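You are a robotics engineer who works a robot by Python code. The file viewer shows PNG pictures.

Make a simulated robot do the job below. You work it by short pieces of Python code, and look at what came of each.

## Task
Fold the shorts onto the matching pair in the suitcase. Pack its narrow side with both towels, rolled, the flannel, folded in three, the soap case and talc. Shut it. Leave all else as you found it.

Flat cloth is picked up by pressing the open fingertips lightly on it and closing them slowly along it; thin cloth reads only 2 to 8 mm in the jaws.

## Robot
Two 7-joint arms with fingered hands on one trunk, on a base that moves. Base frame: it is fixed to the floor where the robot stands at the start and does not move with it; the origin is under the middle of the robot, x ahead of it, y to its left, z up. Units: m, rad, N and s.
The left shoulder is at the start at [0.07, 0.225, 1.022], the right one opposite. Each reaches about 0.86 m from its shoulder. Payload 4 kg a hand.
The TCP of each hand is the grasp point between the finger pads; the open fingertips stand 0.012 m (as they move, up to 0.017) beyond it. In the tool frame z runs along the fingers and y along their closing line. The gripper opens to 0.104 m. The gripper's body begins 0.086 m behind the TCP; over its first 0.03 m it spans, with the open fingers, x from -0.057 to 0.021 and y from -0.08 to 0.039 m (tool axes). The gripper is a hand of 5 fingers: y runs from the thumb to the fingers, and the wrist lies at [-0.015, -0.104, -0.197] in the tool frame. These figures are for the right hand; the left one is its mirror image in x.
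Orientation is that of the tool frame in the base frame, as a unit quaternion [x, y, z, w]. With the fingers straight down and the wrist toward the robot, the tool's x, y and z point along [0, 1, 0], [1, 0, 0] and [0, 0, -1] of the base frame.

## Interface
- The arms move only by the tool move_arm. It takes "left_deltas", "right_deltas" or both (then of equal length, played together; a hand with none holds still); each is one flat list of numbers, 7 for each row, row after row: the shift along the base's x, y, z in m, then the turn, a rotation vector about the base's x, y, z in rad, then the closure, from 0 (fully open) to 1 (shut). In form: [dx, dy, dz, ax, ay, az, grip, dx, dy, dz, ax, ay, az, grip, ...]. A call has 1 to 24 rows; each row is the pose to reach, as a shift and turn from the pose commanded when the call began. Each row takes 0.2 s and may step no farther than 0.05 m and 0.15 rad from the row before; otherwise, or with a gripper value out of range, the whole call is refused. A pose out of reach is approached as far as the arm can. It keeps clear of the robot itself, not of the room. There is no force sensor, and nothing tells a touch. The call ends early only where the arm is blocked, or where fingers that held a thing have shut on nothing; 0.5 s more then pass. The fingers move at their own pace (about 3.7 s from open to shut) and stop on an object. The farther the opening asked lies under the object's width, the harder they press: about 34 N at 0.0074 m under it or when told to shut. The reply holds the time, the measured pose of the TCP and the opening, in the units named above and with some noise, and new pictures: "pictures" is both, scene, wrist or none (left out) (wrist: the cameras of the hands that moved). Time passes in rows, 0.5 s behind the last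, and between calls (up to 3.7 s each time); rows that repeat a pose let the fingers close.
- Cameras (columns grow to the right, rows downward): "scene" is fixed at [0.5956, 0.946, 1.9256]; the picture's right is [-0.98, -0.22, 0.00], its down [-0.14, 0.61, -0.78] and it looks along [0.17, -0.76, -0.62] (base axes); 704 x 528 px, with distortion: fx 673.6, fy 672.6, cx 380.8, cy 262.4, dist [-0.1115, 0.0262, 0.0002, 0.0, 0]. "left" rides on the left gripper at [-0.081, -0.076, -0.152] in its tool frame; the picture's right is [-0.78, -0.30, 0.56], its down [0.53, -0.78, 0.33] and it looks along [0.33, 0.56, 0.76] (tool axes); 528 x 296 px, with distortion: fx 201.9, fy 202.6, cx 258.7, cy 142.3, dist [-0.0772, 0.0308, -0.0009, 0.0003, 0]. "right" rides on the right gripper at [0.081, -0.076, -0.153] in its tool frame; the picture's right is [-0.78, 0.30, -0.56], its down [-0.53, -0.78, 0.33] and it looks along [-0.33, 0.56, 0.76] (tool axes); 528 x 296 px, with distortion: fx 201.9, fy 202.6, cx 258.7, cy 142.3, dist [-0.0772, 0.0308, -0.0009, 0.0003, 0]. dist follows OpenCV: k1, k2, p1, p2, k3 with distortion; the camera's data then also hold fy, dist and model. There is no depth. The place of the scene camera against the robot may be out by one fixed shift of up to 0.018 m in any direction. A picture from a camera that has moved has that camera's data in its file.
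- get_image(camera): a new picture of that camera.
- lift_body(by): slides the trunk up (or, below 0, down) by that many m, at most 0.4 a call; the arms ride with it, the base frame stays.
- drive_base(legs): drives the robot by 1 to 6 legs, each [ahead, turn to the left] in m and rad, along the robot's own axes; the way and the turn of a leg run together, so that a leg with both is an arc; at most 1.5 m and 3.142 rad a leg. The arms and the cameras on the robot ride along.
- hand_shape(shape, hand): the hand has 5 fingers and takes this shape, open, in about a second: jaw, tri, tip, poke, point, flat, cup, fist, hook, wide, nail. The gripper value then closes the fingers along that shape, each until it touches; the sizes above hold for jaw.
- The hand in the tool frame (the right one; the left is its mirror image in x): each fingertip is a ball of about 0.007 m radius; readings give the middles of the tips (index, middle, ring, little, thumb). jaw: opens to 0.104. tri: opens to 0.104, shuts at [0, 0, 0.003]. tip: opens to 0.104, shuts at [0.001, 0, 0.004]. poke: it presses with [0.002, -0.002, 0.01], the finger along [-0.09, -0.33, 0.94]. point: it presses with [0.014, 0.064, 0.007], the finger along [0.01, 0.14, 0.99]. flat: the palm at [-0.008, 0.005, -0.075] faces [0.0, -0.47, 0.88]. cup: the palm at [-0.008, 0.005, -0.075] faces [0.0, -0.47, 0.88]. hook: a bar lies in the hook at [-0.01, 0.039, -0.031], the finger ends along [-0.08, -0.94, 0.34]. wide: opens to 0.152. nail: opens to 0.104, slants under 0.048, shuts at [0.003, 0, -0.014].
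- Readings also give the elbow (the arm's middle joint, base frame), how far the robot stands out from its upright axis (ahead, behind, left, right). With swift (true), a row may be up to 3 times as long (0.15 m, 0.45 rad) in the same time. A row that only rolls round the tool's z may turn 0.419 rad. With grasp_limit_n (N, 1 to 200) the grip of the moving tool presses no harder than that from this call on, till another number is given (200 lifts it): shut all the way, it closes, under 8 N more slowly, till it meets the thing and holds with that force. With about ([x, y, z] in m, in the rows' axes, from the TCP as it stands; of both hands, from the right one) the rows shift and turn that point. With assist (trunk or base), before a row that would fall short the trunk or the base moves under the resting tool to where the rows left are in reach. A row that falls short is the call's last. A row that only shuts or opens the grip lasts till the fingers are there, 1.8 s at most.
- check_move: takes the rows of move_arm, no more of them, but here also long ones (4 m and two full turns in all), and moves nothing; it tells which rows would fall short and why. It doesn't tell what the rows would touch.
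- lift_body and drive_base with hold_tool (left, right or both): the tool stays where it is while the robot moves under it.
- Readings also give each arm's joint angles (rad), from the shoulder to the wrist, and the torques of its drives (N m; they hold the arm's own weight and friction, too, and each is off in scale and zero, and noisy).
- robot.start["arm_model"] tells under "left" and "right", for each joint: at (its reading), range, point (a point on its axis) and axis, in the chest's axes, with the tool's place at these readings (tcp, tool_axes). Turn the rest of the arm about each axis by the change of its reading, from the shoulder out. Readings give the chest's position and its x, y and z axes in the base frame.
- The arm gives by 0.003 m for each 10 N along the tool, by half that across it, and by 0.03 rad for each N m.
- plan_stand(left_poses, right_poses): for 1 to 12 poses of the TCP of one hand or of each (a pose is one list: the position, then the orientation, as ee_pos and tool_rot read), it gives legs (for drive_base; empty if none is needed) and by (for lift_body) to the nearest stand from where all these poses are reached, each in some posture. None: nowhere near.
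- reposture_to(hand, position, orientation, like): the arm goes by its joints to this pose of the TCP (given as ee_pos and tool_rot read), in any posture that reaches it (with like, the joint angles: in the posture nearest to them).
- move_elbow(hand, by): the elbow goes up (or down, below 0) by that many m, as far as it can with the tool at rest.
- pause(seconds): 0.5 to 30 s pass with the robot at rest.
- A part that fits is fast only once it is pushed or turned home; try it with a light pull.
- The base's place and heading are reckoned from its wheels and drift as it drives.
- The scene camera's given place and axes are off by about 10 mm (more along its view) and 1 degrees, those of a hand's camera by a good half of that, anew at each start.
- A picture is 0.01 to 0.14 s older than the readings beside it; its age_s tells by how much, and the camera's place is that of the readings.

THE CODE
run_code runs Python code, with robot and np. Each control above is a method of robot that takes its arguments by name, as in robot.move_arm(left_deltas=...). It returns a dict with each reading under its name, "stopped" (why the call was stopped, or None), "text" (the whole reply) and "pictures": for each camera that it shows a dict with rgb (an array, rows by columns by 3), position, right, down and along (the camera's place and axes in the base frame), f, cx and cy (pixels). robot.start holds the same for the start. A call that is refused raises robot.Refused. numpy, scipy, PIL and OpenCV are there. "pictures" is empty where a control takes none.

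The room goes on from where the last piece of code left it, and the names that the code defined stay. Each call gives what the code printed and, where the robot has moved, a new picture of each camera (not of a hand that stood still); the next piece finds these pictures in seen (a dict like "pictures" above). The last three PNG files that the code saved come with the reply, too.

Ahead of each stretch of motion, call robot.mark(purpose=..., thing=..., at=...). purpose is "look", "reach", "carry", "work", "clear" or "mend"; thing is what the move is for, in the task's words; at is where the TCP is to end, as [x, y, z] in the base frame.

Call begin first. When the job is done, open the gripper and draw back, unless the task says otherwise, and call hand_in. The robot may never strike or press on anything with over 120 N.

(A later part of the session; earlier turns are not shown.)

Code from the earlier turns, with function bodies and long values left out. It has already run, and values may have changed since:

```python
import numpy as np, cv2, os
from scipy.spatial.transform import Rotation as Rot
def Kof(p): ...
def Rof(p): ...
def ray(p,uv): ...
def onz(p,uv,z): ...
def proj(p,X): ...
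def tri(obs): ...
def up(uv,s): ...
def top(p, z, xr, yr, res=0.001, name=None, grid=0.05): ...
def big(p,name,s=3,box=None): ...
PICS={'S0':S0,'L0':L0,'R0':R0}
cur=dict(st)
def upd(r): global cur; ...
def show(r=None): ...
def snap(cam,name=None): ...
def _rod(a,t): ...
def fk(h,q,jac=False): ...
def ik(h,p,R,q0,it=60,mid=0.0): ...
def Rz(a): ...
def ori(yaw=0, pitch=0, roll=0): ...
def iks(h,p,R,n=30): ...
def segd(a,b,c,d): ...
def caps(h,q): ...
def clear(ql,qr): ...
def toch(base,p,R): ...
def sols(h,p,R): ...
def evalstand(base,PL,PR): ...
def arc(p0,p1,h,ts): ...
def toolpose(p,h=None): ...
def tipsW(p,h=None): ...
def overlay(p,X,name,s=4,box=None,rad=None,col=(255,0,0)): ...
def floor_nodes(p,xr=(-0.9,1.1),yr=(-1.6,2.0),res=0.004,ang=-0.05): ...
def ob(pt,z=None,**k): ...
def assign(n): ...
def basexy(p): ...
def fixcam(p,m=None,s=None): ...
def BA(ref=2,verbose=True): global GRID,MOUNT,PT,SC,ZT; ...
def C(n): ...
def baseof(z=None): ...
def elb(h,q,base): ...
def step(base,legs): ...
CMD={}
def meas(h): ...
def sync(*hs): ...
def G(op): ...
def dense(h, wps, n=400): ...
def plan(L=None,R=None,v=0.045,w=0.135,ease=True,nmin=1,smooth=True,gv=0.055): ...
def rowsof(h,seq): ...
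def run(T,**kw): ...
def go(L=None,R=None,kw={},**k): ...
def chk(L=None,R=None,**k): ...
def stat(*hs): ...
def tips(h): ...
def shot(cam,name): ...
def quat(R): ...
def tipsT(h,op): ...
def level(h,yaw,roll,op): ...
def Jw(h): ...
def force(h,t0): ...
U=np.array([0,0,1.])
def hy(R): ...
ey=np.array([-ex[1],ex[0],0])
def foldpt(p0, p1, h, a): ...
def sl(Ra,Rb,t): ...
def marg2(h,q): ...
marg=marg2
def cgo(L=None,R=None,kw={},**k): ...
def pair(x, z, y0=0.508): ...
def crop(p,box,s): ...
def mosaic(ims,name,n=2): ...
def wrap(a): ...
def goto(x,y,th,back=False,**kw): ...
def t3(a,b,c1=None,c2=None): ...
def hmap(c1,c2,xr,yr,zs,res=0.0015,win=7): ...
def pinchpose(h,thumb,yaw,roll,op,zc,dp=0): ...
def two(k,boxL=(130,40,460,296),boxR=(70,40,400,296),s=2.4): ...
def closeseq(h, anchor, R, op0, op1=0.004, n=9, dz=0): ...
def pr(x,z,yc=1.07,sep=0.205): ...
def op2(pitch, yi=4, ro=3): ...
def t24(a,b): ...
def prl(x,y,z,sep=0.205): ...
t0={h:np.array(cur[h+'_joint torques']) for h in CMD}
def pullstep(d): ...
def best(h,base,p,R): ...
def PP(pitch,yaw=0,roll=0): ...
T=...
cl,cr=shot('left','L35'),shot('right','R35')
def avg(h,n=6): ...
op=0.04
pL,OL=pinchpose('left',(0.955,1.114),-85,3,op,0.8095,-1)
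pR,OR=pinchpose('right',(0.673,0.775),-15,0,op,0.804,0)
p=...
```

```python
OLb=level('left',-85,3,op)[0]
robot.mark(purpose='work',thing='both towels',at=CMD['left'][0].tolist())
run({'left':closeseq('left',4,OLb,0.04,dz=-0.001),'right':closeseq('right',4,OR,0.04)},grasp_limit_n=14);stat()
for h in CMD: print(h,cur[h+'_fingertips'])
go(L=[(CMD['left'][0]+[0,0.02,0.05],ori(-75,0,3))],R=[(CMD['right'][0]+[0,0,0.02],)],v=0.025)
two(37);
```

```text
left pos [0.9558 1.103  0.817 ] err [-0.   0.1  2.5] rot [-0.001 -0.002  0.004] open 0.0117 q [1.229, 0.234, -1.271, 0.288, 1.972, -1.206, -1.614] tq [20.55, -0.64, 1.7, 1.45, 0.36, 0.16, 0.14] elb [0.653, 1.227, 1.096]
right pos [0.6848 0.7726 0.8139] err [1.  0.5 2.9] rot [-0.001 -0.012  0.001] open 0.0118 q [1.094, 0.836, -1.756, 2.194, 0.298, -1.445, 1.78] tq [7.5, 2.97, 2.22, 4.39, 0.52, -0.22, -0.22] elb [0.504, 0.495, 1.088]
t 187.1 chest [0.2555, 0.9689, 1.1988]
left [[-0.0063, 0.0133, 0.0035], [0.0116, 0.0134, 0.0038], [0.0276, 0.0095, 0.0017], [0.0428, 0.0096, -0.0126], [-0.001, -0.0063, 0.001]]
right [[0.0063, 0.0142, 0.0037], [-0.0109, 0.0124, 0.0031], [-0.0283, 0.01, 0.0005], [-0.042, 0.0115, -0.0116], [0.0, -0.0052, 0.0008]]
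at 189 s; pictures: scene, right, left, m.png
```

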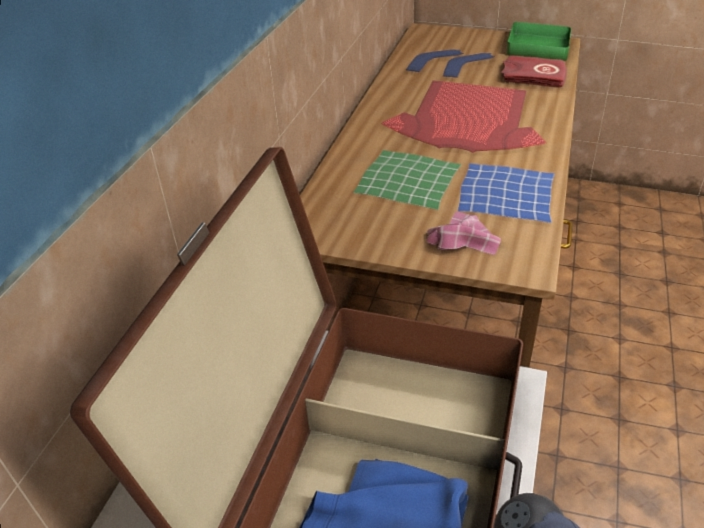

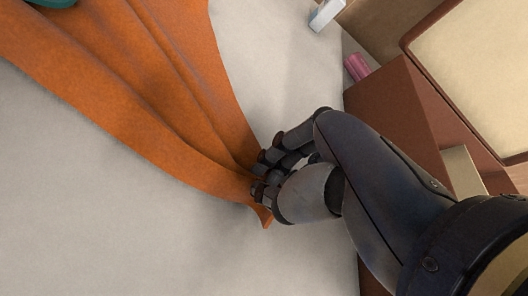

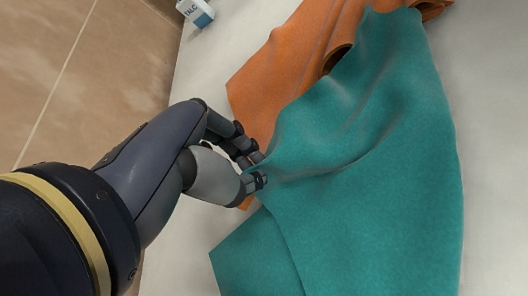

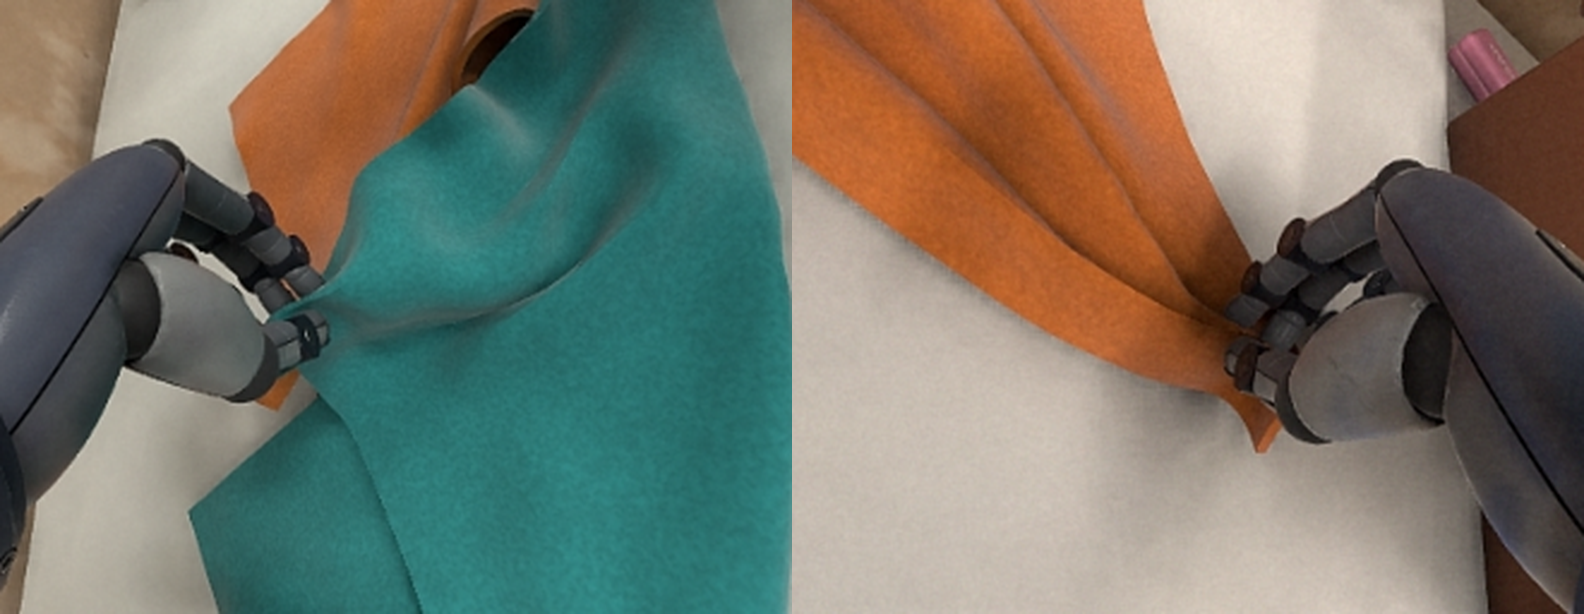

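```python
def pr2(x,z,sep=0.46,yc=0.96):
    c=np.array([x,yc-(x-1.03)*0.064,z]);return c+ey*sep/2,c-ey*sep/2
a=pr2(0.80,1.32)
robot.mark(purpose='work',thing='both towels',at=a[0].tolist())
cgo(L=[((0.90,1.17,1.05),ori(-45,0,0)),(a[0],PP(5,-6))],R=[((0.75,0.76,1.05),ori(-8,0,0)),(a[1],PP(5,3))],v=0.04);stat()
two(38,(0,0,528,296),(0,0,528,296),1.5);
```

```text
left pos [0.8156 1.2039 1.3193] err [ 0.9 -0.3 -0.7] rot [ 0.     0.004 -0.005] open 0.0075 q [2.178, 0.915, -1.412, 1.597, 1.55, -1.595, 0.588] tq [14.07, -3.78, 6.85, -0.35, -0.5, 0.61, 0.17] elb [0.533, 1.426, 1.324]
right pos [0.7846 0.7451 1.3204] err [-0.7 -0.1  0.4] rot [ 0.001 -0.005 -0.   ] open 0.0045 q [2.033, 0.716, -1.196, 1.632, 1.396, -1.747, 0.82] tq [13.26, -2.56, 4.35, -1.51, -0.9, 0.27, -0.08] elb [0.528, 0.523, 1.321]
t 192.6 chest [0.2568, 0.9689, 1.1978]
at 193 s; pictures: scene, right, left, m.png
```

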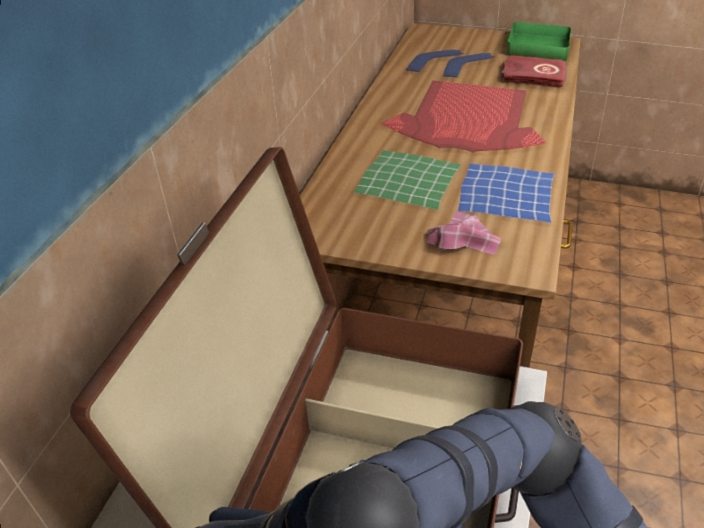

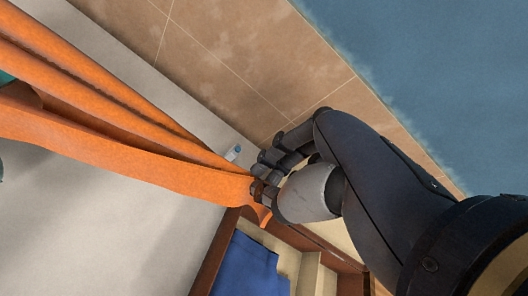

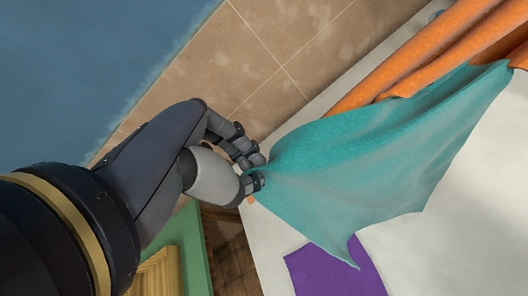

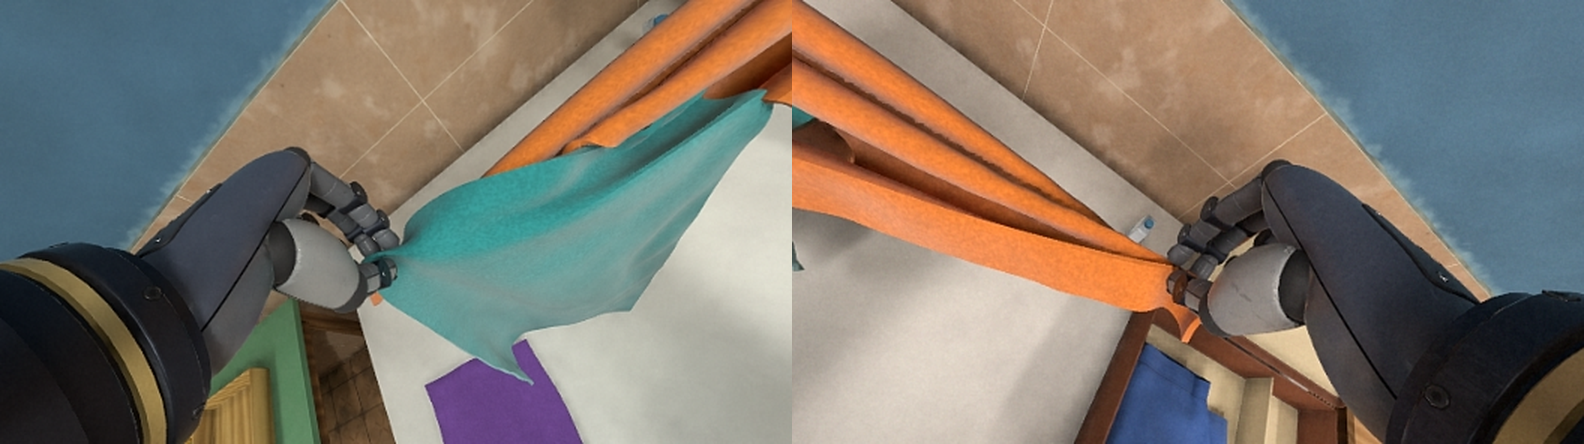

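```python
cl,cr=shot('left','L39'),shot('right','R39')
mosaic([crop(PICS['L37'],(200,90,340,230),5.5),crop(cl,(200,90,340,230),5.5)],'m.png');big(cl,'L.png',3.5,(220,0,528,296))
print(cur['left_fingertips'])
```

```text
[[-0.0058, 0.0103, 0.0032], [0.0098, 0.0135, 0.0053], [0.0281, 0.0063, 0.0009], [0.0433, 0.0083, -0.0118], [0.0013, -0.0076, 0.0011]]
at 197 s; pictures: m.png, L.png
```

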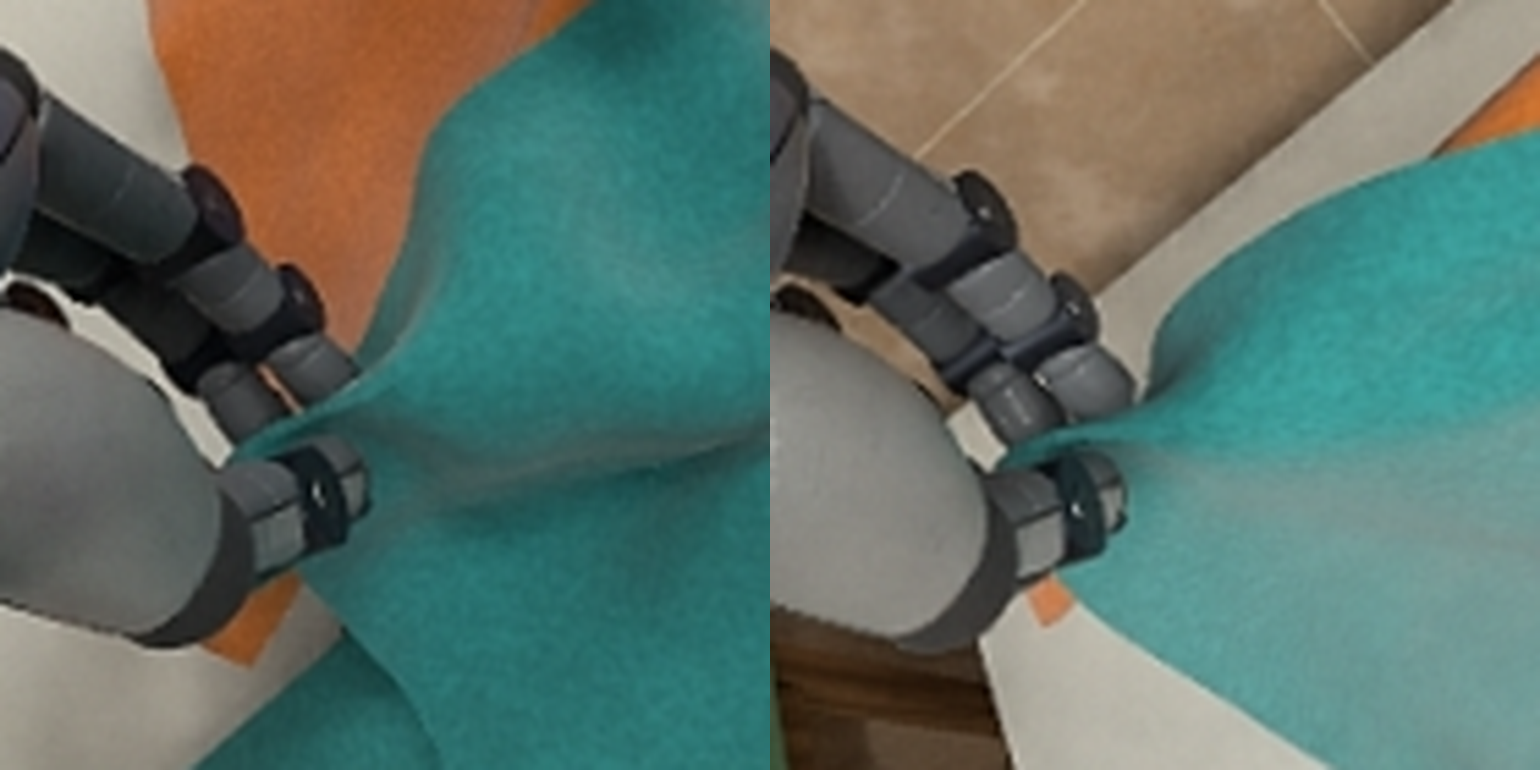

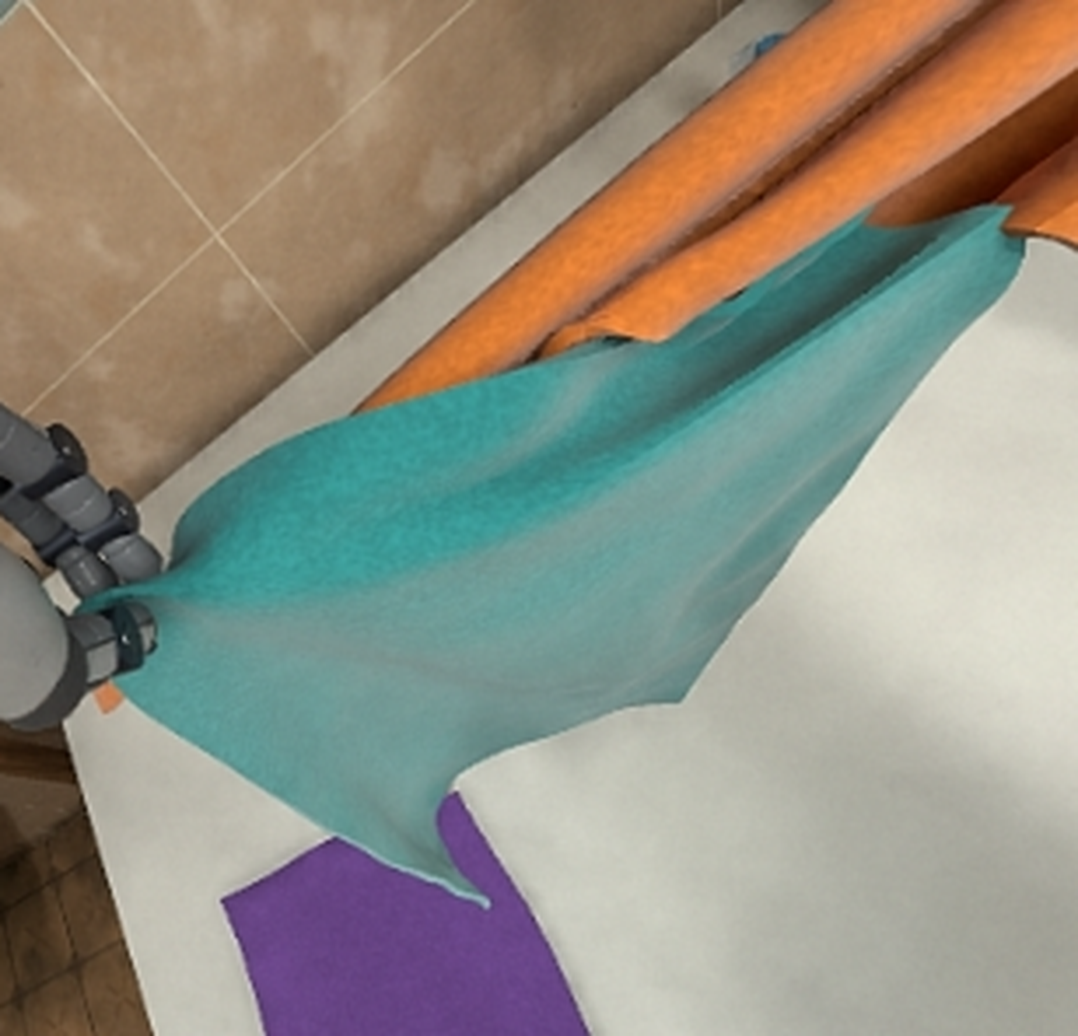

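```python
print(onz(C('L37'),up((250,667),5.5)+(200,90),0.806),onz(C('L36'),up((258,455),2.4)+(130,40),0.806))
uv=up((1047-770,627),5.5)+(200,90);d=ray(cl,uv)[0];o=cl['position']
for s in np.arange(0.15,0.75,0.07):
    X=o+d*s;print(round(s,2),X,np.linalg.norm(X-meas('right')[0]).round(3),proj(cr,X)[0].round())
big(cr,'R.png',3.5,(0,0,300,260))
```

```text
[1.0216 1.1481 0.806 ] [1.0023 1.1294 0.806 ]
0.15 [0.7699 1.203  1.3541] 0.459 [-10000. -10000.]
0.22 [0.8024 1.2343 1.3006] 0.49 [-10000. -10000.]
0.29 [0.8349 1.2657 1.2471] 0.528 [-10000. -10000.]
0.36 [0.8674 1.297  1.1937] 0.572 [-10000. -10000.]
0.43 [0.8999 1.3284 1.1402] 0.621 [-10000. -10000.]
0.5 [0.9325 1.3597 1.0867] 0.674 [-10000. -10000.]
0.57 [0.965  1.391  1.0332] 0.73 [-10000. -10000.]
0.64 [0.9975 1.4224 0.9797] 0.787 [-10000. -10000.]
0.71 [1.03   1.4537 0.9263] 0.847 [-10000. -10000.]
at 197 s; pictures: R.png
```

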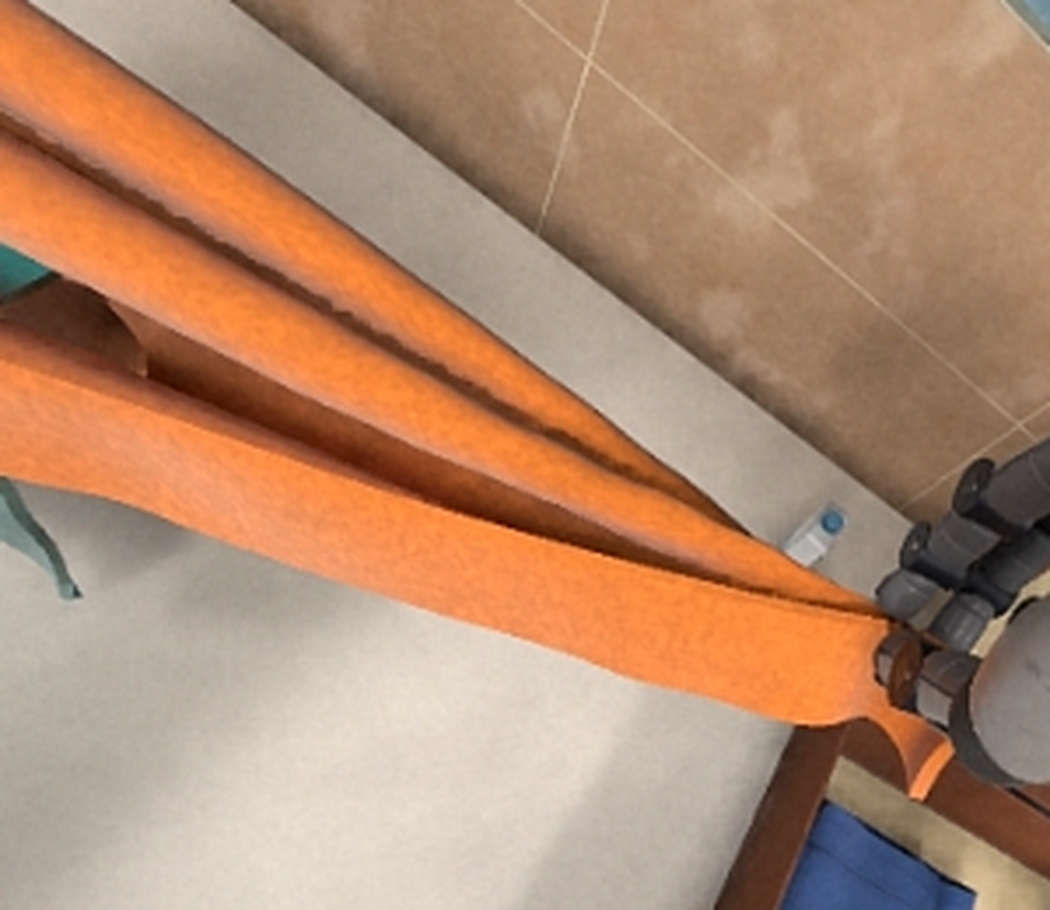

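```python
robot.mark(purpose='mend',thing='both towels',at=pr2(0.64,0.83,yc=0.945)[0].tolist())
P=[(0.95,1.33,22),(1.05,1.30,35),(1.03,1.23,32),(0.92,1.11,20),(0.78,0.96,8),(0.68,0.865,0),(0.645,0.83,0)]
cgo(L=[(pr2(x,z,yc=0.945)[0],PP(p,-6)) for x,z,p in P],R=[(pr2(x,z,yc=0.945)[1],PP(p,3)) for x,z,p in P],v=0.035);stat()
p=CMD['left'][0]
cgo(L=[(p+[0,0,0.004],None,G(0.035)),(p+[0,0,0.05],None,G(0.03)),((0.70,1.24,0.95),PP(0,-10),G(0.012))])
cl=shot('left','L40');big(cl,'L.png',2.5);top(cl,0.808,(0.55,1.2),(0.7,1.35),0.0008,'tL.png',0.05);
```

```text
left pos [0.6605 1.1989 0.8307] err [ 0.8 -0.3  0.7] rot [-0.003 -0.005  0.004] open 0.0038 q [1.159, 1.311, -1.852, 2.365, 0.281, -0.983, 1.421] tq [6.63, 1.28, 4.5, 2.99, -0.11, 0.04, 0.14] elb [0.454, 1.496, 1.151]
right pos [0.6305 0.7396 0.8308] err [ 0.2 -0.5  0.8] rot [-0.003  0.     0.001] open 0.0026 q [1.002, 1.122, -1.681, 2.388, 0.271, -1.23, 1.492] tq [8.21, 4.83, 3.37, 4.47, -0.73, -0.21, -0.1] elb [0.427, 0.443, 1.109]
t 204.6 chest [0.2564, 0.9688, 1.1976]
at 209 s; pictures: scene, right, left, L.png, tL.png
```

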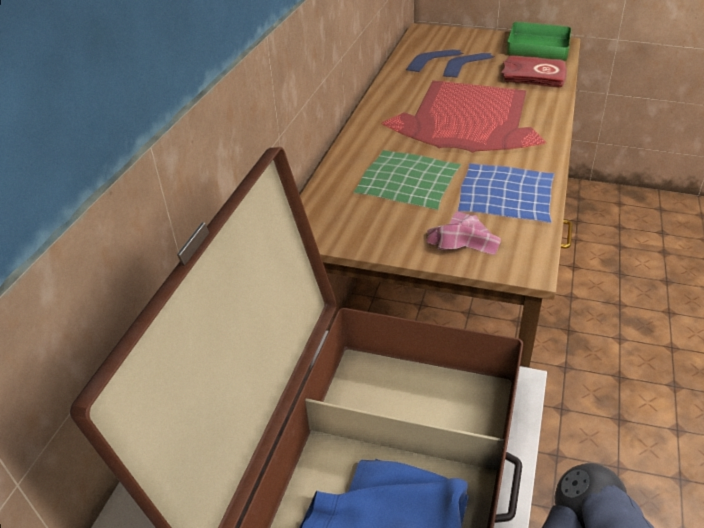

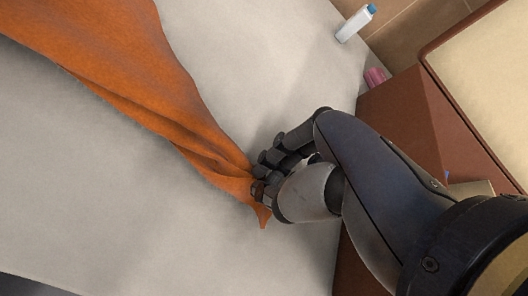

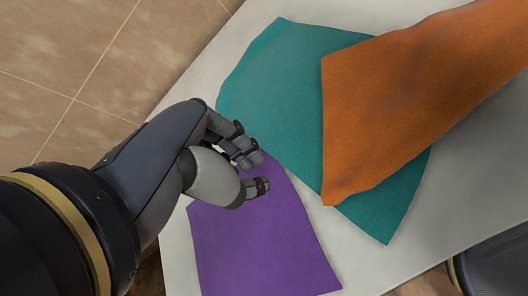

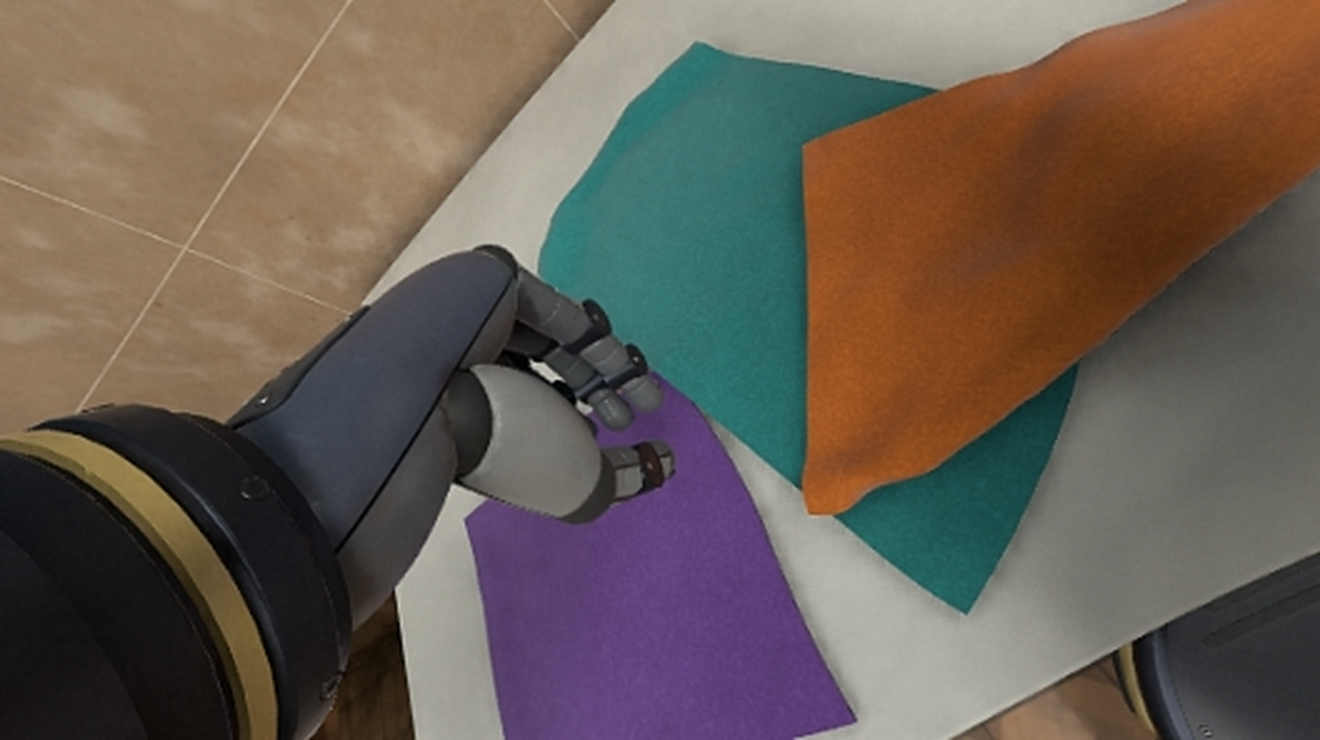

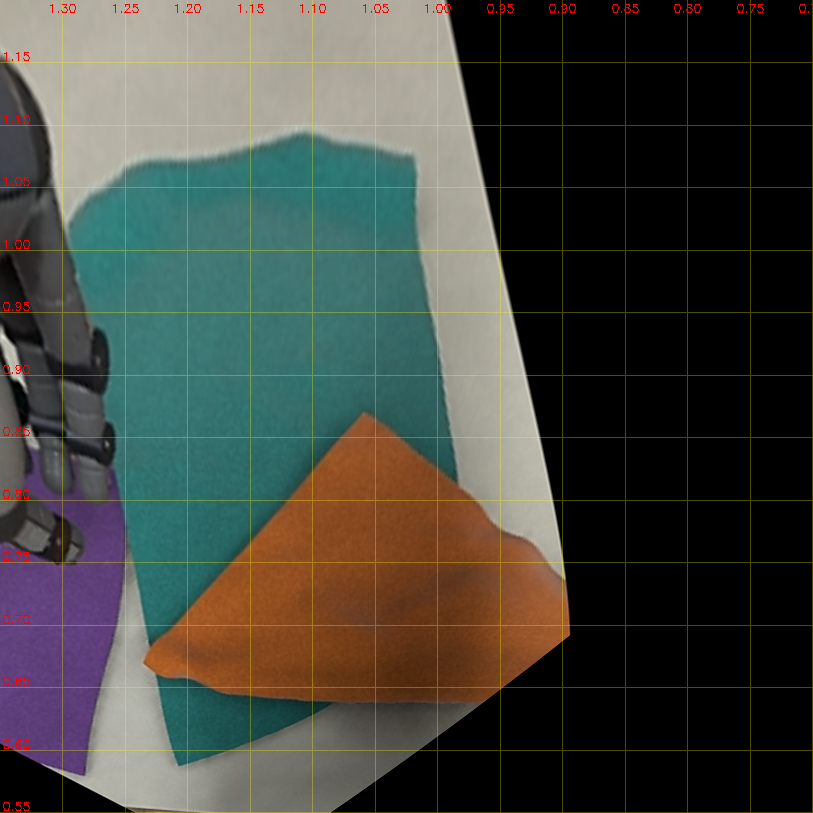

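```python
robot.mark(purpose='mend',thing='orange towel',at=[0.77,1.10,0.82])
Rs=ori(-40,-3,0);z=0.8082+0.0115
cgo(L=[((0.675,1.185,0.86),Rs),((0.68,1.18,z),),((0.76,1.11,z),),((0.755,1.115,0.86),None,G(0.02)),((0.64,1.21,0.90),ori(0,0,0),G(0.04))],v=0.025,smooth=False);stat('left')
cl=shot('left','L41');top(cl,0.808,(0.52,1.0),(0.85,1.35),0.0007,'tL.png',0.05);
```

```text
NOT RUN 20 left hand would fall short: row 19, 20 (row 19: joint 4 at its end (1 is at the shoulder); short by 0.006 m and 0.017 rad; the last pose is in reach with the trunk moved by 0.05 m; with assist the robot looks for a place from which the rows are in reach)
left fingertips at the last pose, as now bent (base frame): [[0.653, 1.204, 0.896], [0.653, 1.221, 0.896], [0.654, 1.238, 0.9], [0.655, 1.253, 0.912], [0.626, 1.21, 0.897]]
left pos [0.6996 1.2394 0.9497] err [-0.4 -0.6 -0.3] rot [-0.    -0.003 -0.002] open 0.0104 q [1.424, 1.508, -1.623, 2.365, 0.934, -0.967, 0.874] tq [5.96, -0.33, 6.72, 1.89, -0.32, 0.49, 0.21] elb [0.402, 1.514, 1.191]
t 208.9 chest [0.2564, 0.9689, 1.1976]
at 209 s; pictures: scene, tL.png
```

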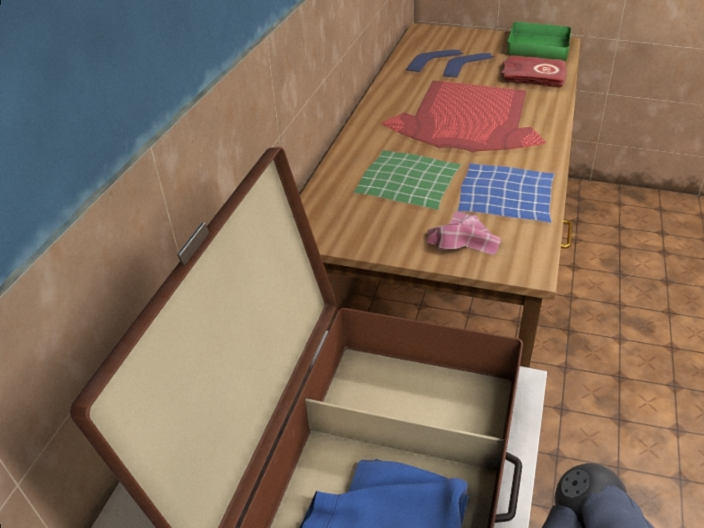

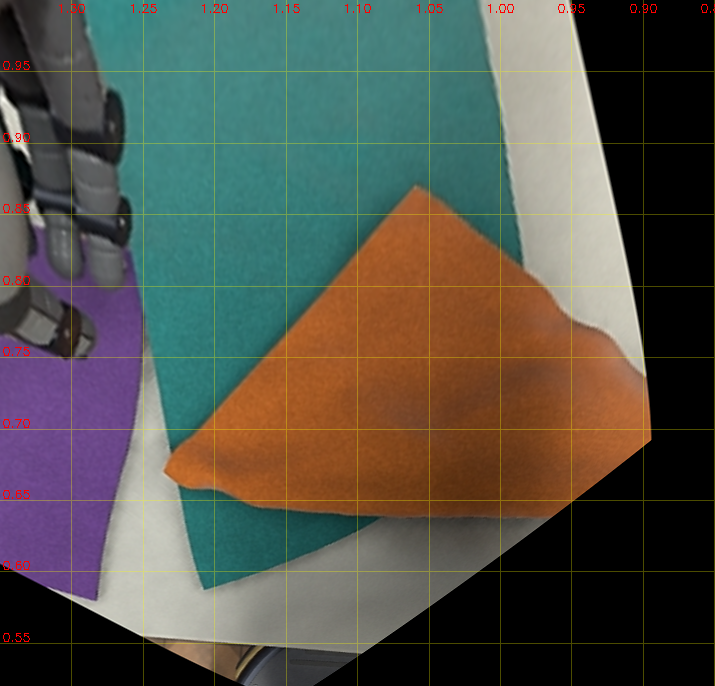

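```python
cgo(L=[((0.68,1.185,0.86),Rs),((0.68,1.18,z),),((0.76,1.11,z),),((0.755,1.115,0.86),None,G(0.02)),((0.635,1.18,0.87),ori(-65,0,0),G(0.04))],v=0.025,smooth=False);stat('left')
cl=shot('left','L41');top(cl,0.806,(0.52,0.9),(0.9,1.32),0.0007,'tL.png',0.05);
```

```text
left pos [0.6344 1.1798 0.8695] err [-0.6 -0.2 -0.5] rot [-0.003 -0.003  0.003] open 0.0384 q [1.424, 1.431, -1.922, 2.269, 1.396, -0.574, -0.279] tq [7.65, -0.42, 7.0, 2.63, 0.3, 0.71, 0.22] elb [0.425, 1.508, 1.182]
t 213.3 chest [0.2565, 0.9689, 1.1983]
at 213 s; pictures: scene, left, tL.png
```

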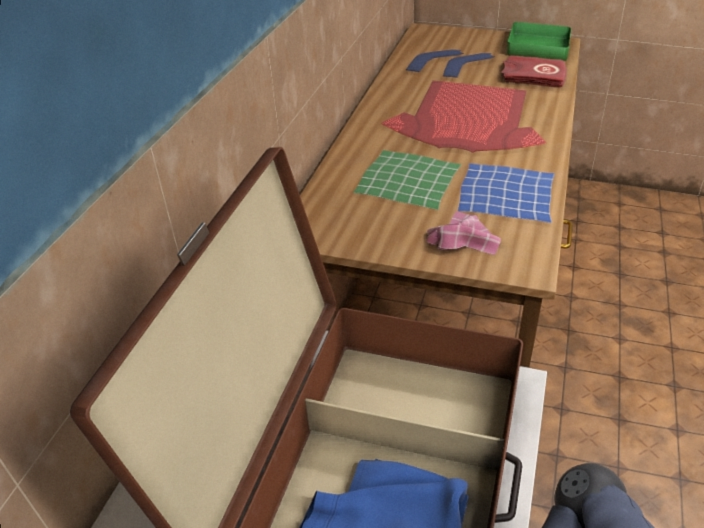

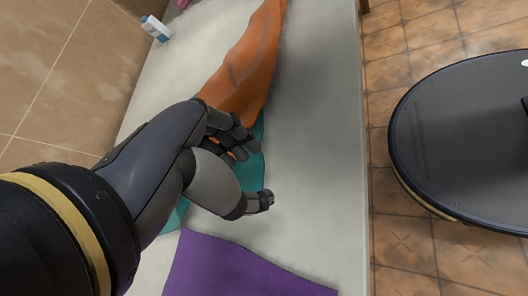

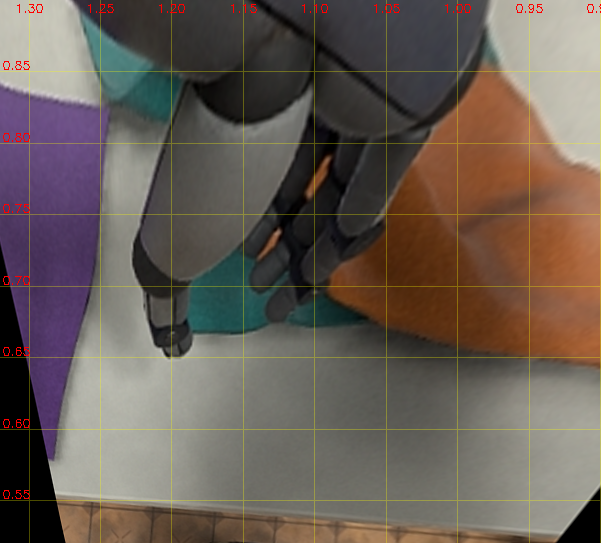

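```python
cgo(L=[((0.715,1.20,0.875),ori(-55,0,0),G(0.036))]);
cl=shot('left','L42');mosaic([crop(cl,(170,40,430,296),2.5),top(cl,0.806,(0.58,0.9),(0.95,1.32),0.0005,None,0.02)],'m.png')
```

```text
at 214 s; pictures: scene, left, m.png
```

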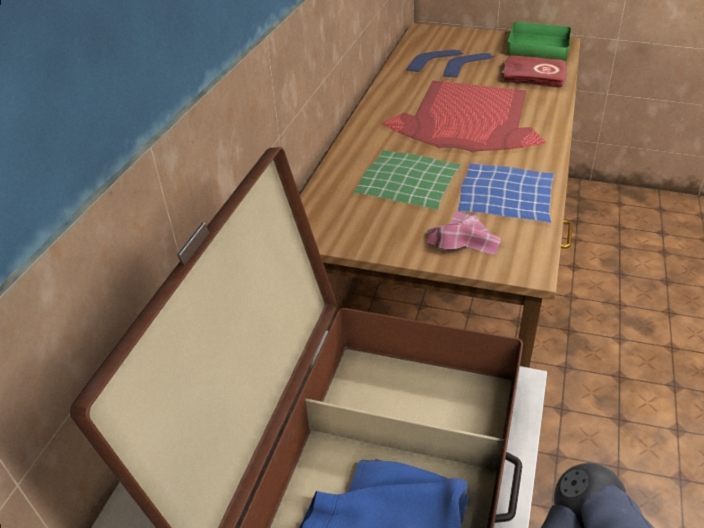

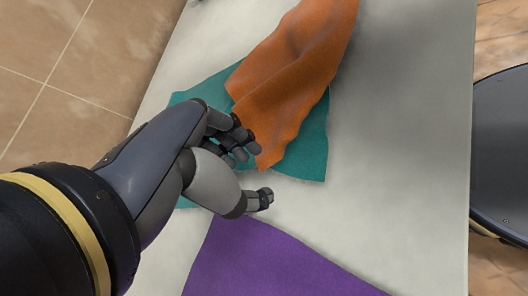

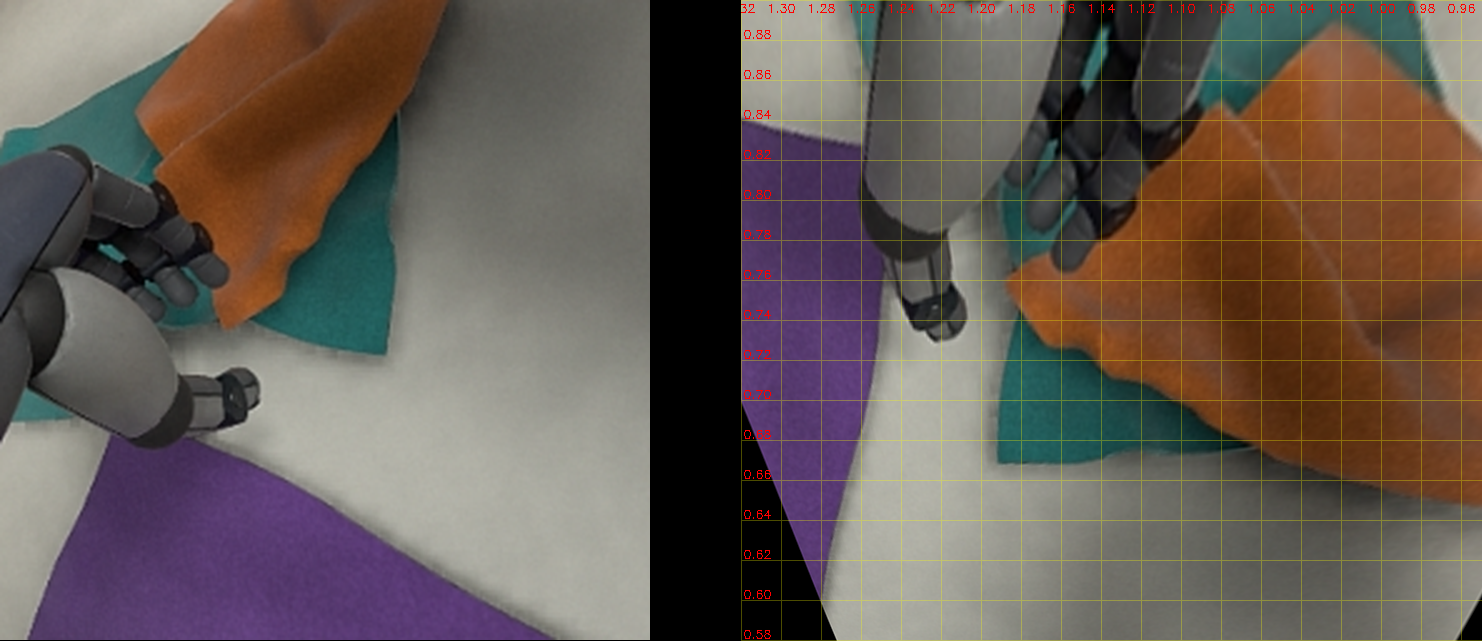

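```python
stat()
shot('left','L43'); shot('right','R40')
big(C('L43'),'a.png',2.5); big(C('R40'),'b.png',2.5)
```

```text
left pos [0.7146 1.1994 0.8749] err [-0.4 -0.6 -0.1] rot [-0.005  0.003  0.003] open 0.0365 q [1.485, 1.321, -1.904, 2.053, 1.491, -0.574, -0.209] tq [10.81, 0.04, 7.72, 2.04, 0.26, 0.76, 0.2] elb [0.46, 1.497, 1.184]
right pos [0.6305 0.7397 0.8305] err [ 0.2 -0.4  0.5] rot [-0.003  0.     0.001] open 0.0026 q [0.998, 1.119, -1.684, 2.382, 0.264, -1.229, 1.496] tq [7.33, 4.35, 3.78, 4.88, -0.81, -0.06, 0.02] elb [0.427, 0.443, 1.11]
t 214.2 chest [0.2564, 0.9688, 1.1994]
at 214 s; pictures: a.png, b.png
```

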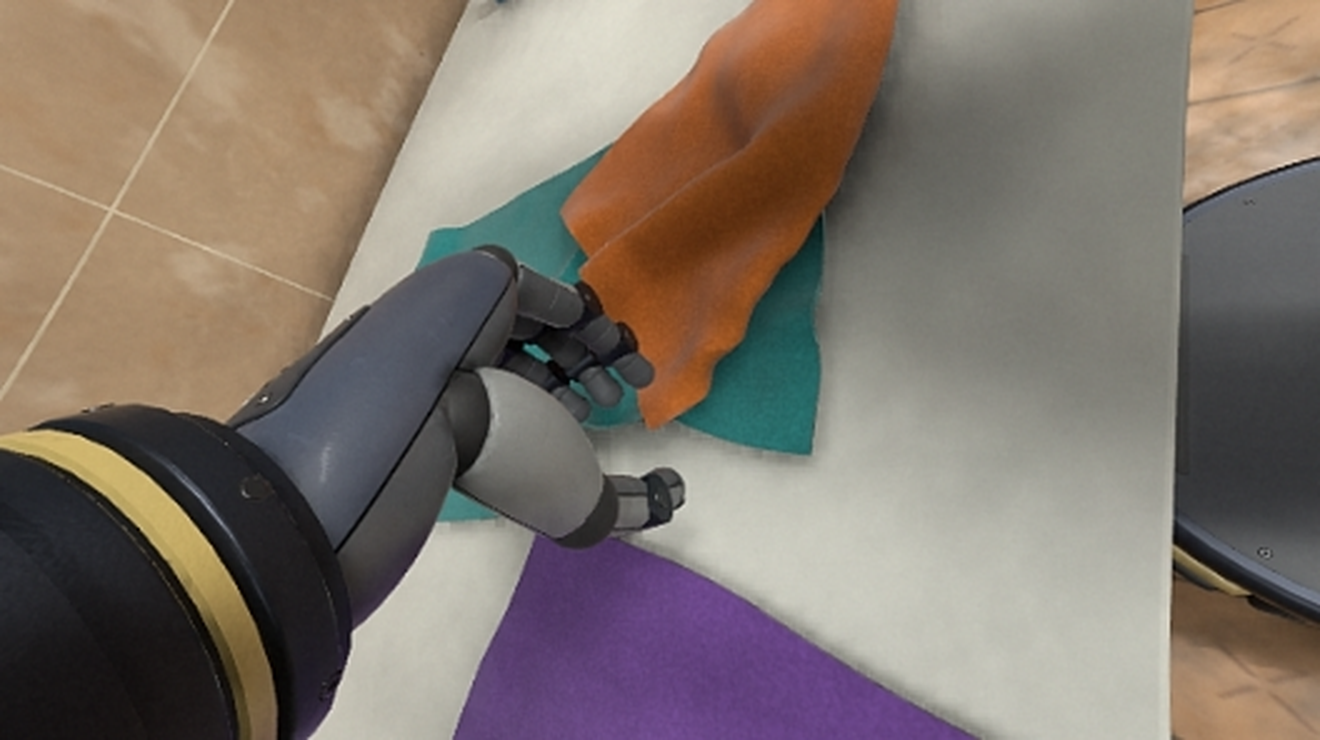

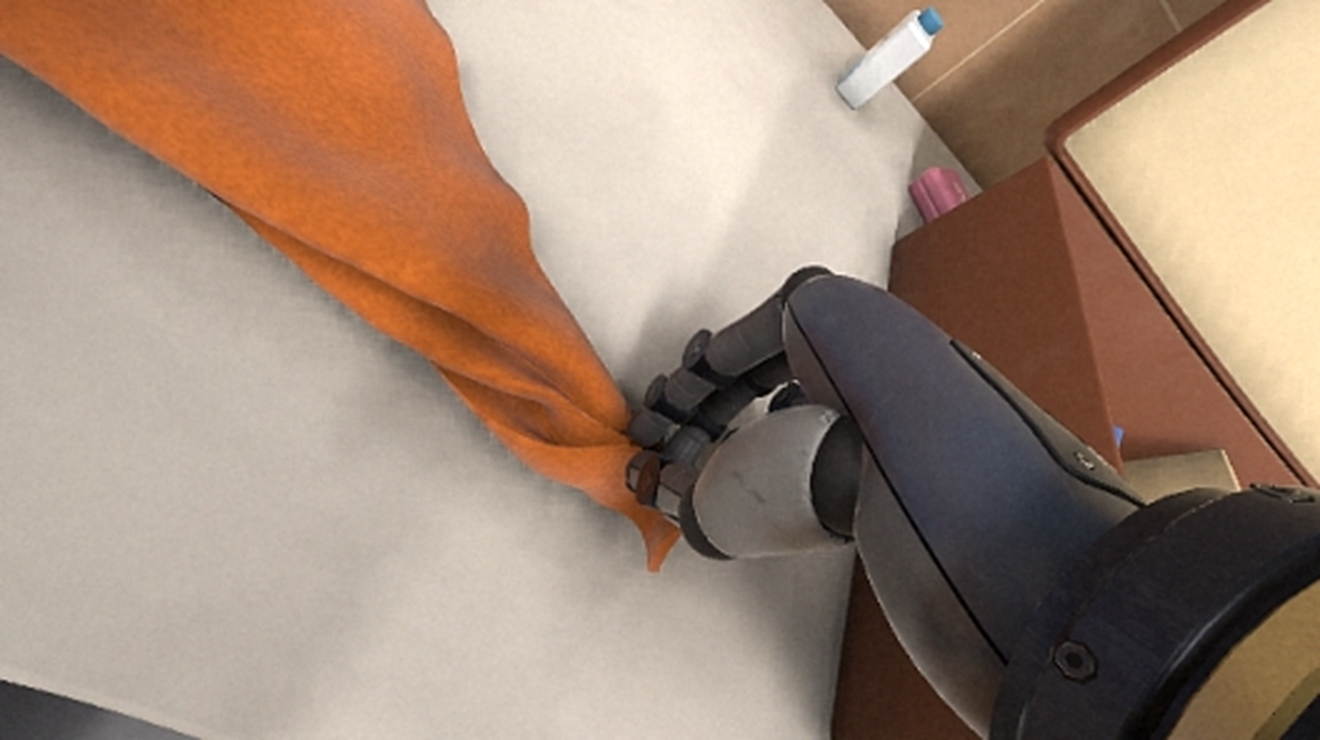

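```python
top(C('L43'),0.804,(0.55,1.15),(0.85,1.45),0.0007,'a.png')
print(cur.keys())
print(robot.start['arm_model']['left'])
```

```text
dict_keys(['stopped', 'text', 'time', 'left_ee_pos', 'left_tool_rot', 'left_opening', 'left_shape', 'left_fingertips', 'left_joint angles', 'left_joint torques', 'left_elbow', 'right_ee_pos', 'right_tool_rot', 'right_opening', 'right_shape', 'right_fingertips', 'right_joint angles', 'right_joint torques', 'right_elbow', 'trunk travel left (down, up)', 'robot x, y, heading', 'stands out', 'chest position', 'chest axes', 'pictures', 'arm_model', "left joints allow a turn about the tool's z of", "right joints allow a turn about the tool's z of", 'left hand out of reach, approached as far as the arm can', 'right hand out of reach, approached as far as the arm can'])
{'at': [2.62986, 0.76027, -1.81218, 1.14406, 1.82265, -1.738, 0.37472], 'range': [[-1.15192, 2.96706], [-0.40143, 2.56563], [-2.56563, 2.56563], [0.03491, 2.51327], [-2.86234, 2.86234], [-2.00713, 2.00713], [-3.00197, 3.00197]], 'point': [[0.0698, 0.1549, 0.0001], [0.0698, 0.2249, 0.0001], [0.105, 0.2931, 0.0627], [0.1976, 0.4382, 0.218], [0.2626, 0.4213, 0.2937], [0.3964, 0.3464, 0.4383], [0.4295, 0.3463, 0.3944]], 'axis': [[0.0, -1.0, -0.0001], [-0.872, -0.0001, 0.4896], [-0.3548, -0.6891, -0.6319], [0.7661, 0.1733, -0.619], [-0.6348, 0.3554, -0.6861], [-0.2888, -0.9327, -0.2159], [-0.601, 0.0012, 0.7992]], 'slides': [False, False, False, False, False, False, False], 'tcp': [0.5007, 0.3309, 0.241], 'tool_axes': [[-0.004, 1.0, -0.0045], [1.0, 0.004, -0.001], [-0.001, -0.0045, -1.0]]}
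at 214 s; pictures: a.png
```

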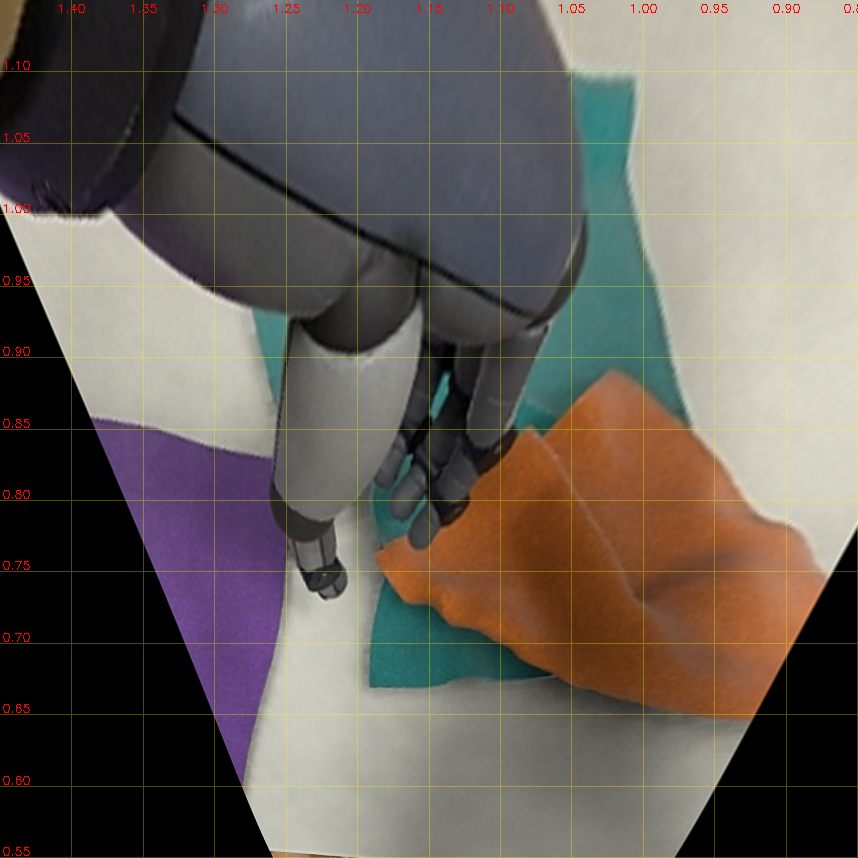

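```python
op=0.034
pB,RB=pinchpose('left',(0.683,1.180),-88,10,op,0.804)
print(pB,(tipsT('left',op)@RB.T+pB))
robot.mark(purpose='reach',thing='teal towel',at=[float(v) for v in pB])
cgo(L=[(pB+[0,0,0.016],RB,G(op))],v=0.03)
stat('left');print(tips('left'))
a=shot('left','L44');big(a,'a.png',4,(170,90,400,250))
top(a,0.804,(0.6,0.85),(1.02,1.27),0.0004,'b.png',0.025)
```

```text
[0.6832 1.156  0.8148] [[0.6786 1.1314 0.811 ]
 [0.6953 1.132  0.814 ]
 [0.7104 1.1327 0.8207]
 [0.7231 1.1307 0.8352]
 [0.683  1.18   0.811 ]]
left pos [0.6827 1.1561 0.8306] err [-0.5  0.1 -0.2] rot [0.003 0.001 0.004] open 0.0342 q [1.328, 1.225, -1.89, 2.026, 1.738, -0.504, -1.009] tq [10.5, 0.64, 6.69, 2.66, 0.56, 0.63, 0.26] elb [0.485, 1.484, 1.162]
t 215.9 chest [0.2564, 0.9689, 1.1994]
[[0.6789 1.1324 0.827 ]
 [0.695  1.1321 0.8299]
 [0.7106 1.1327 0.8354]
 [0.7236 1.1321 0.8507]
 [0.6827 1.1811 0.8262]]
at 216 s; pictures: scene, left, a.png, b.png
```

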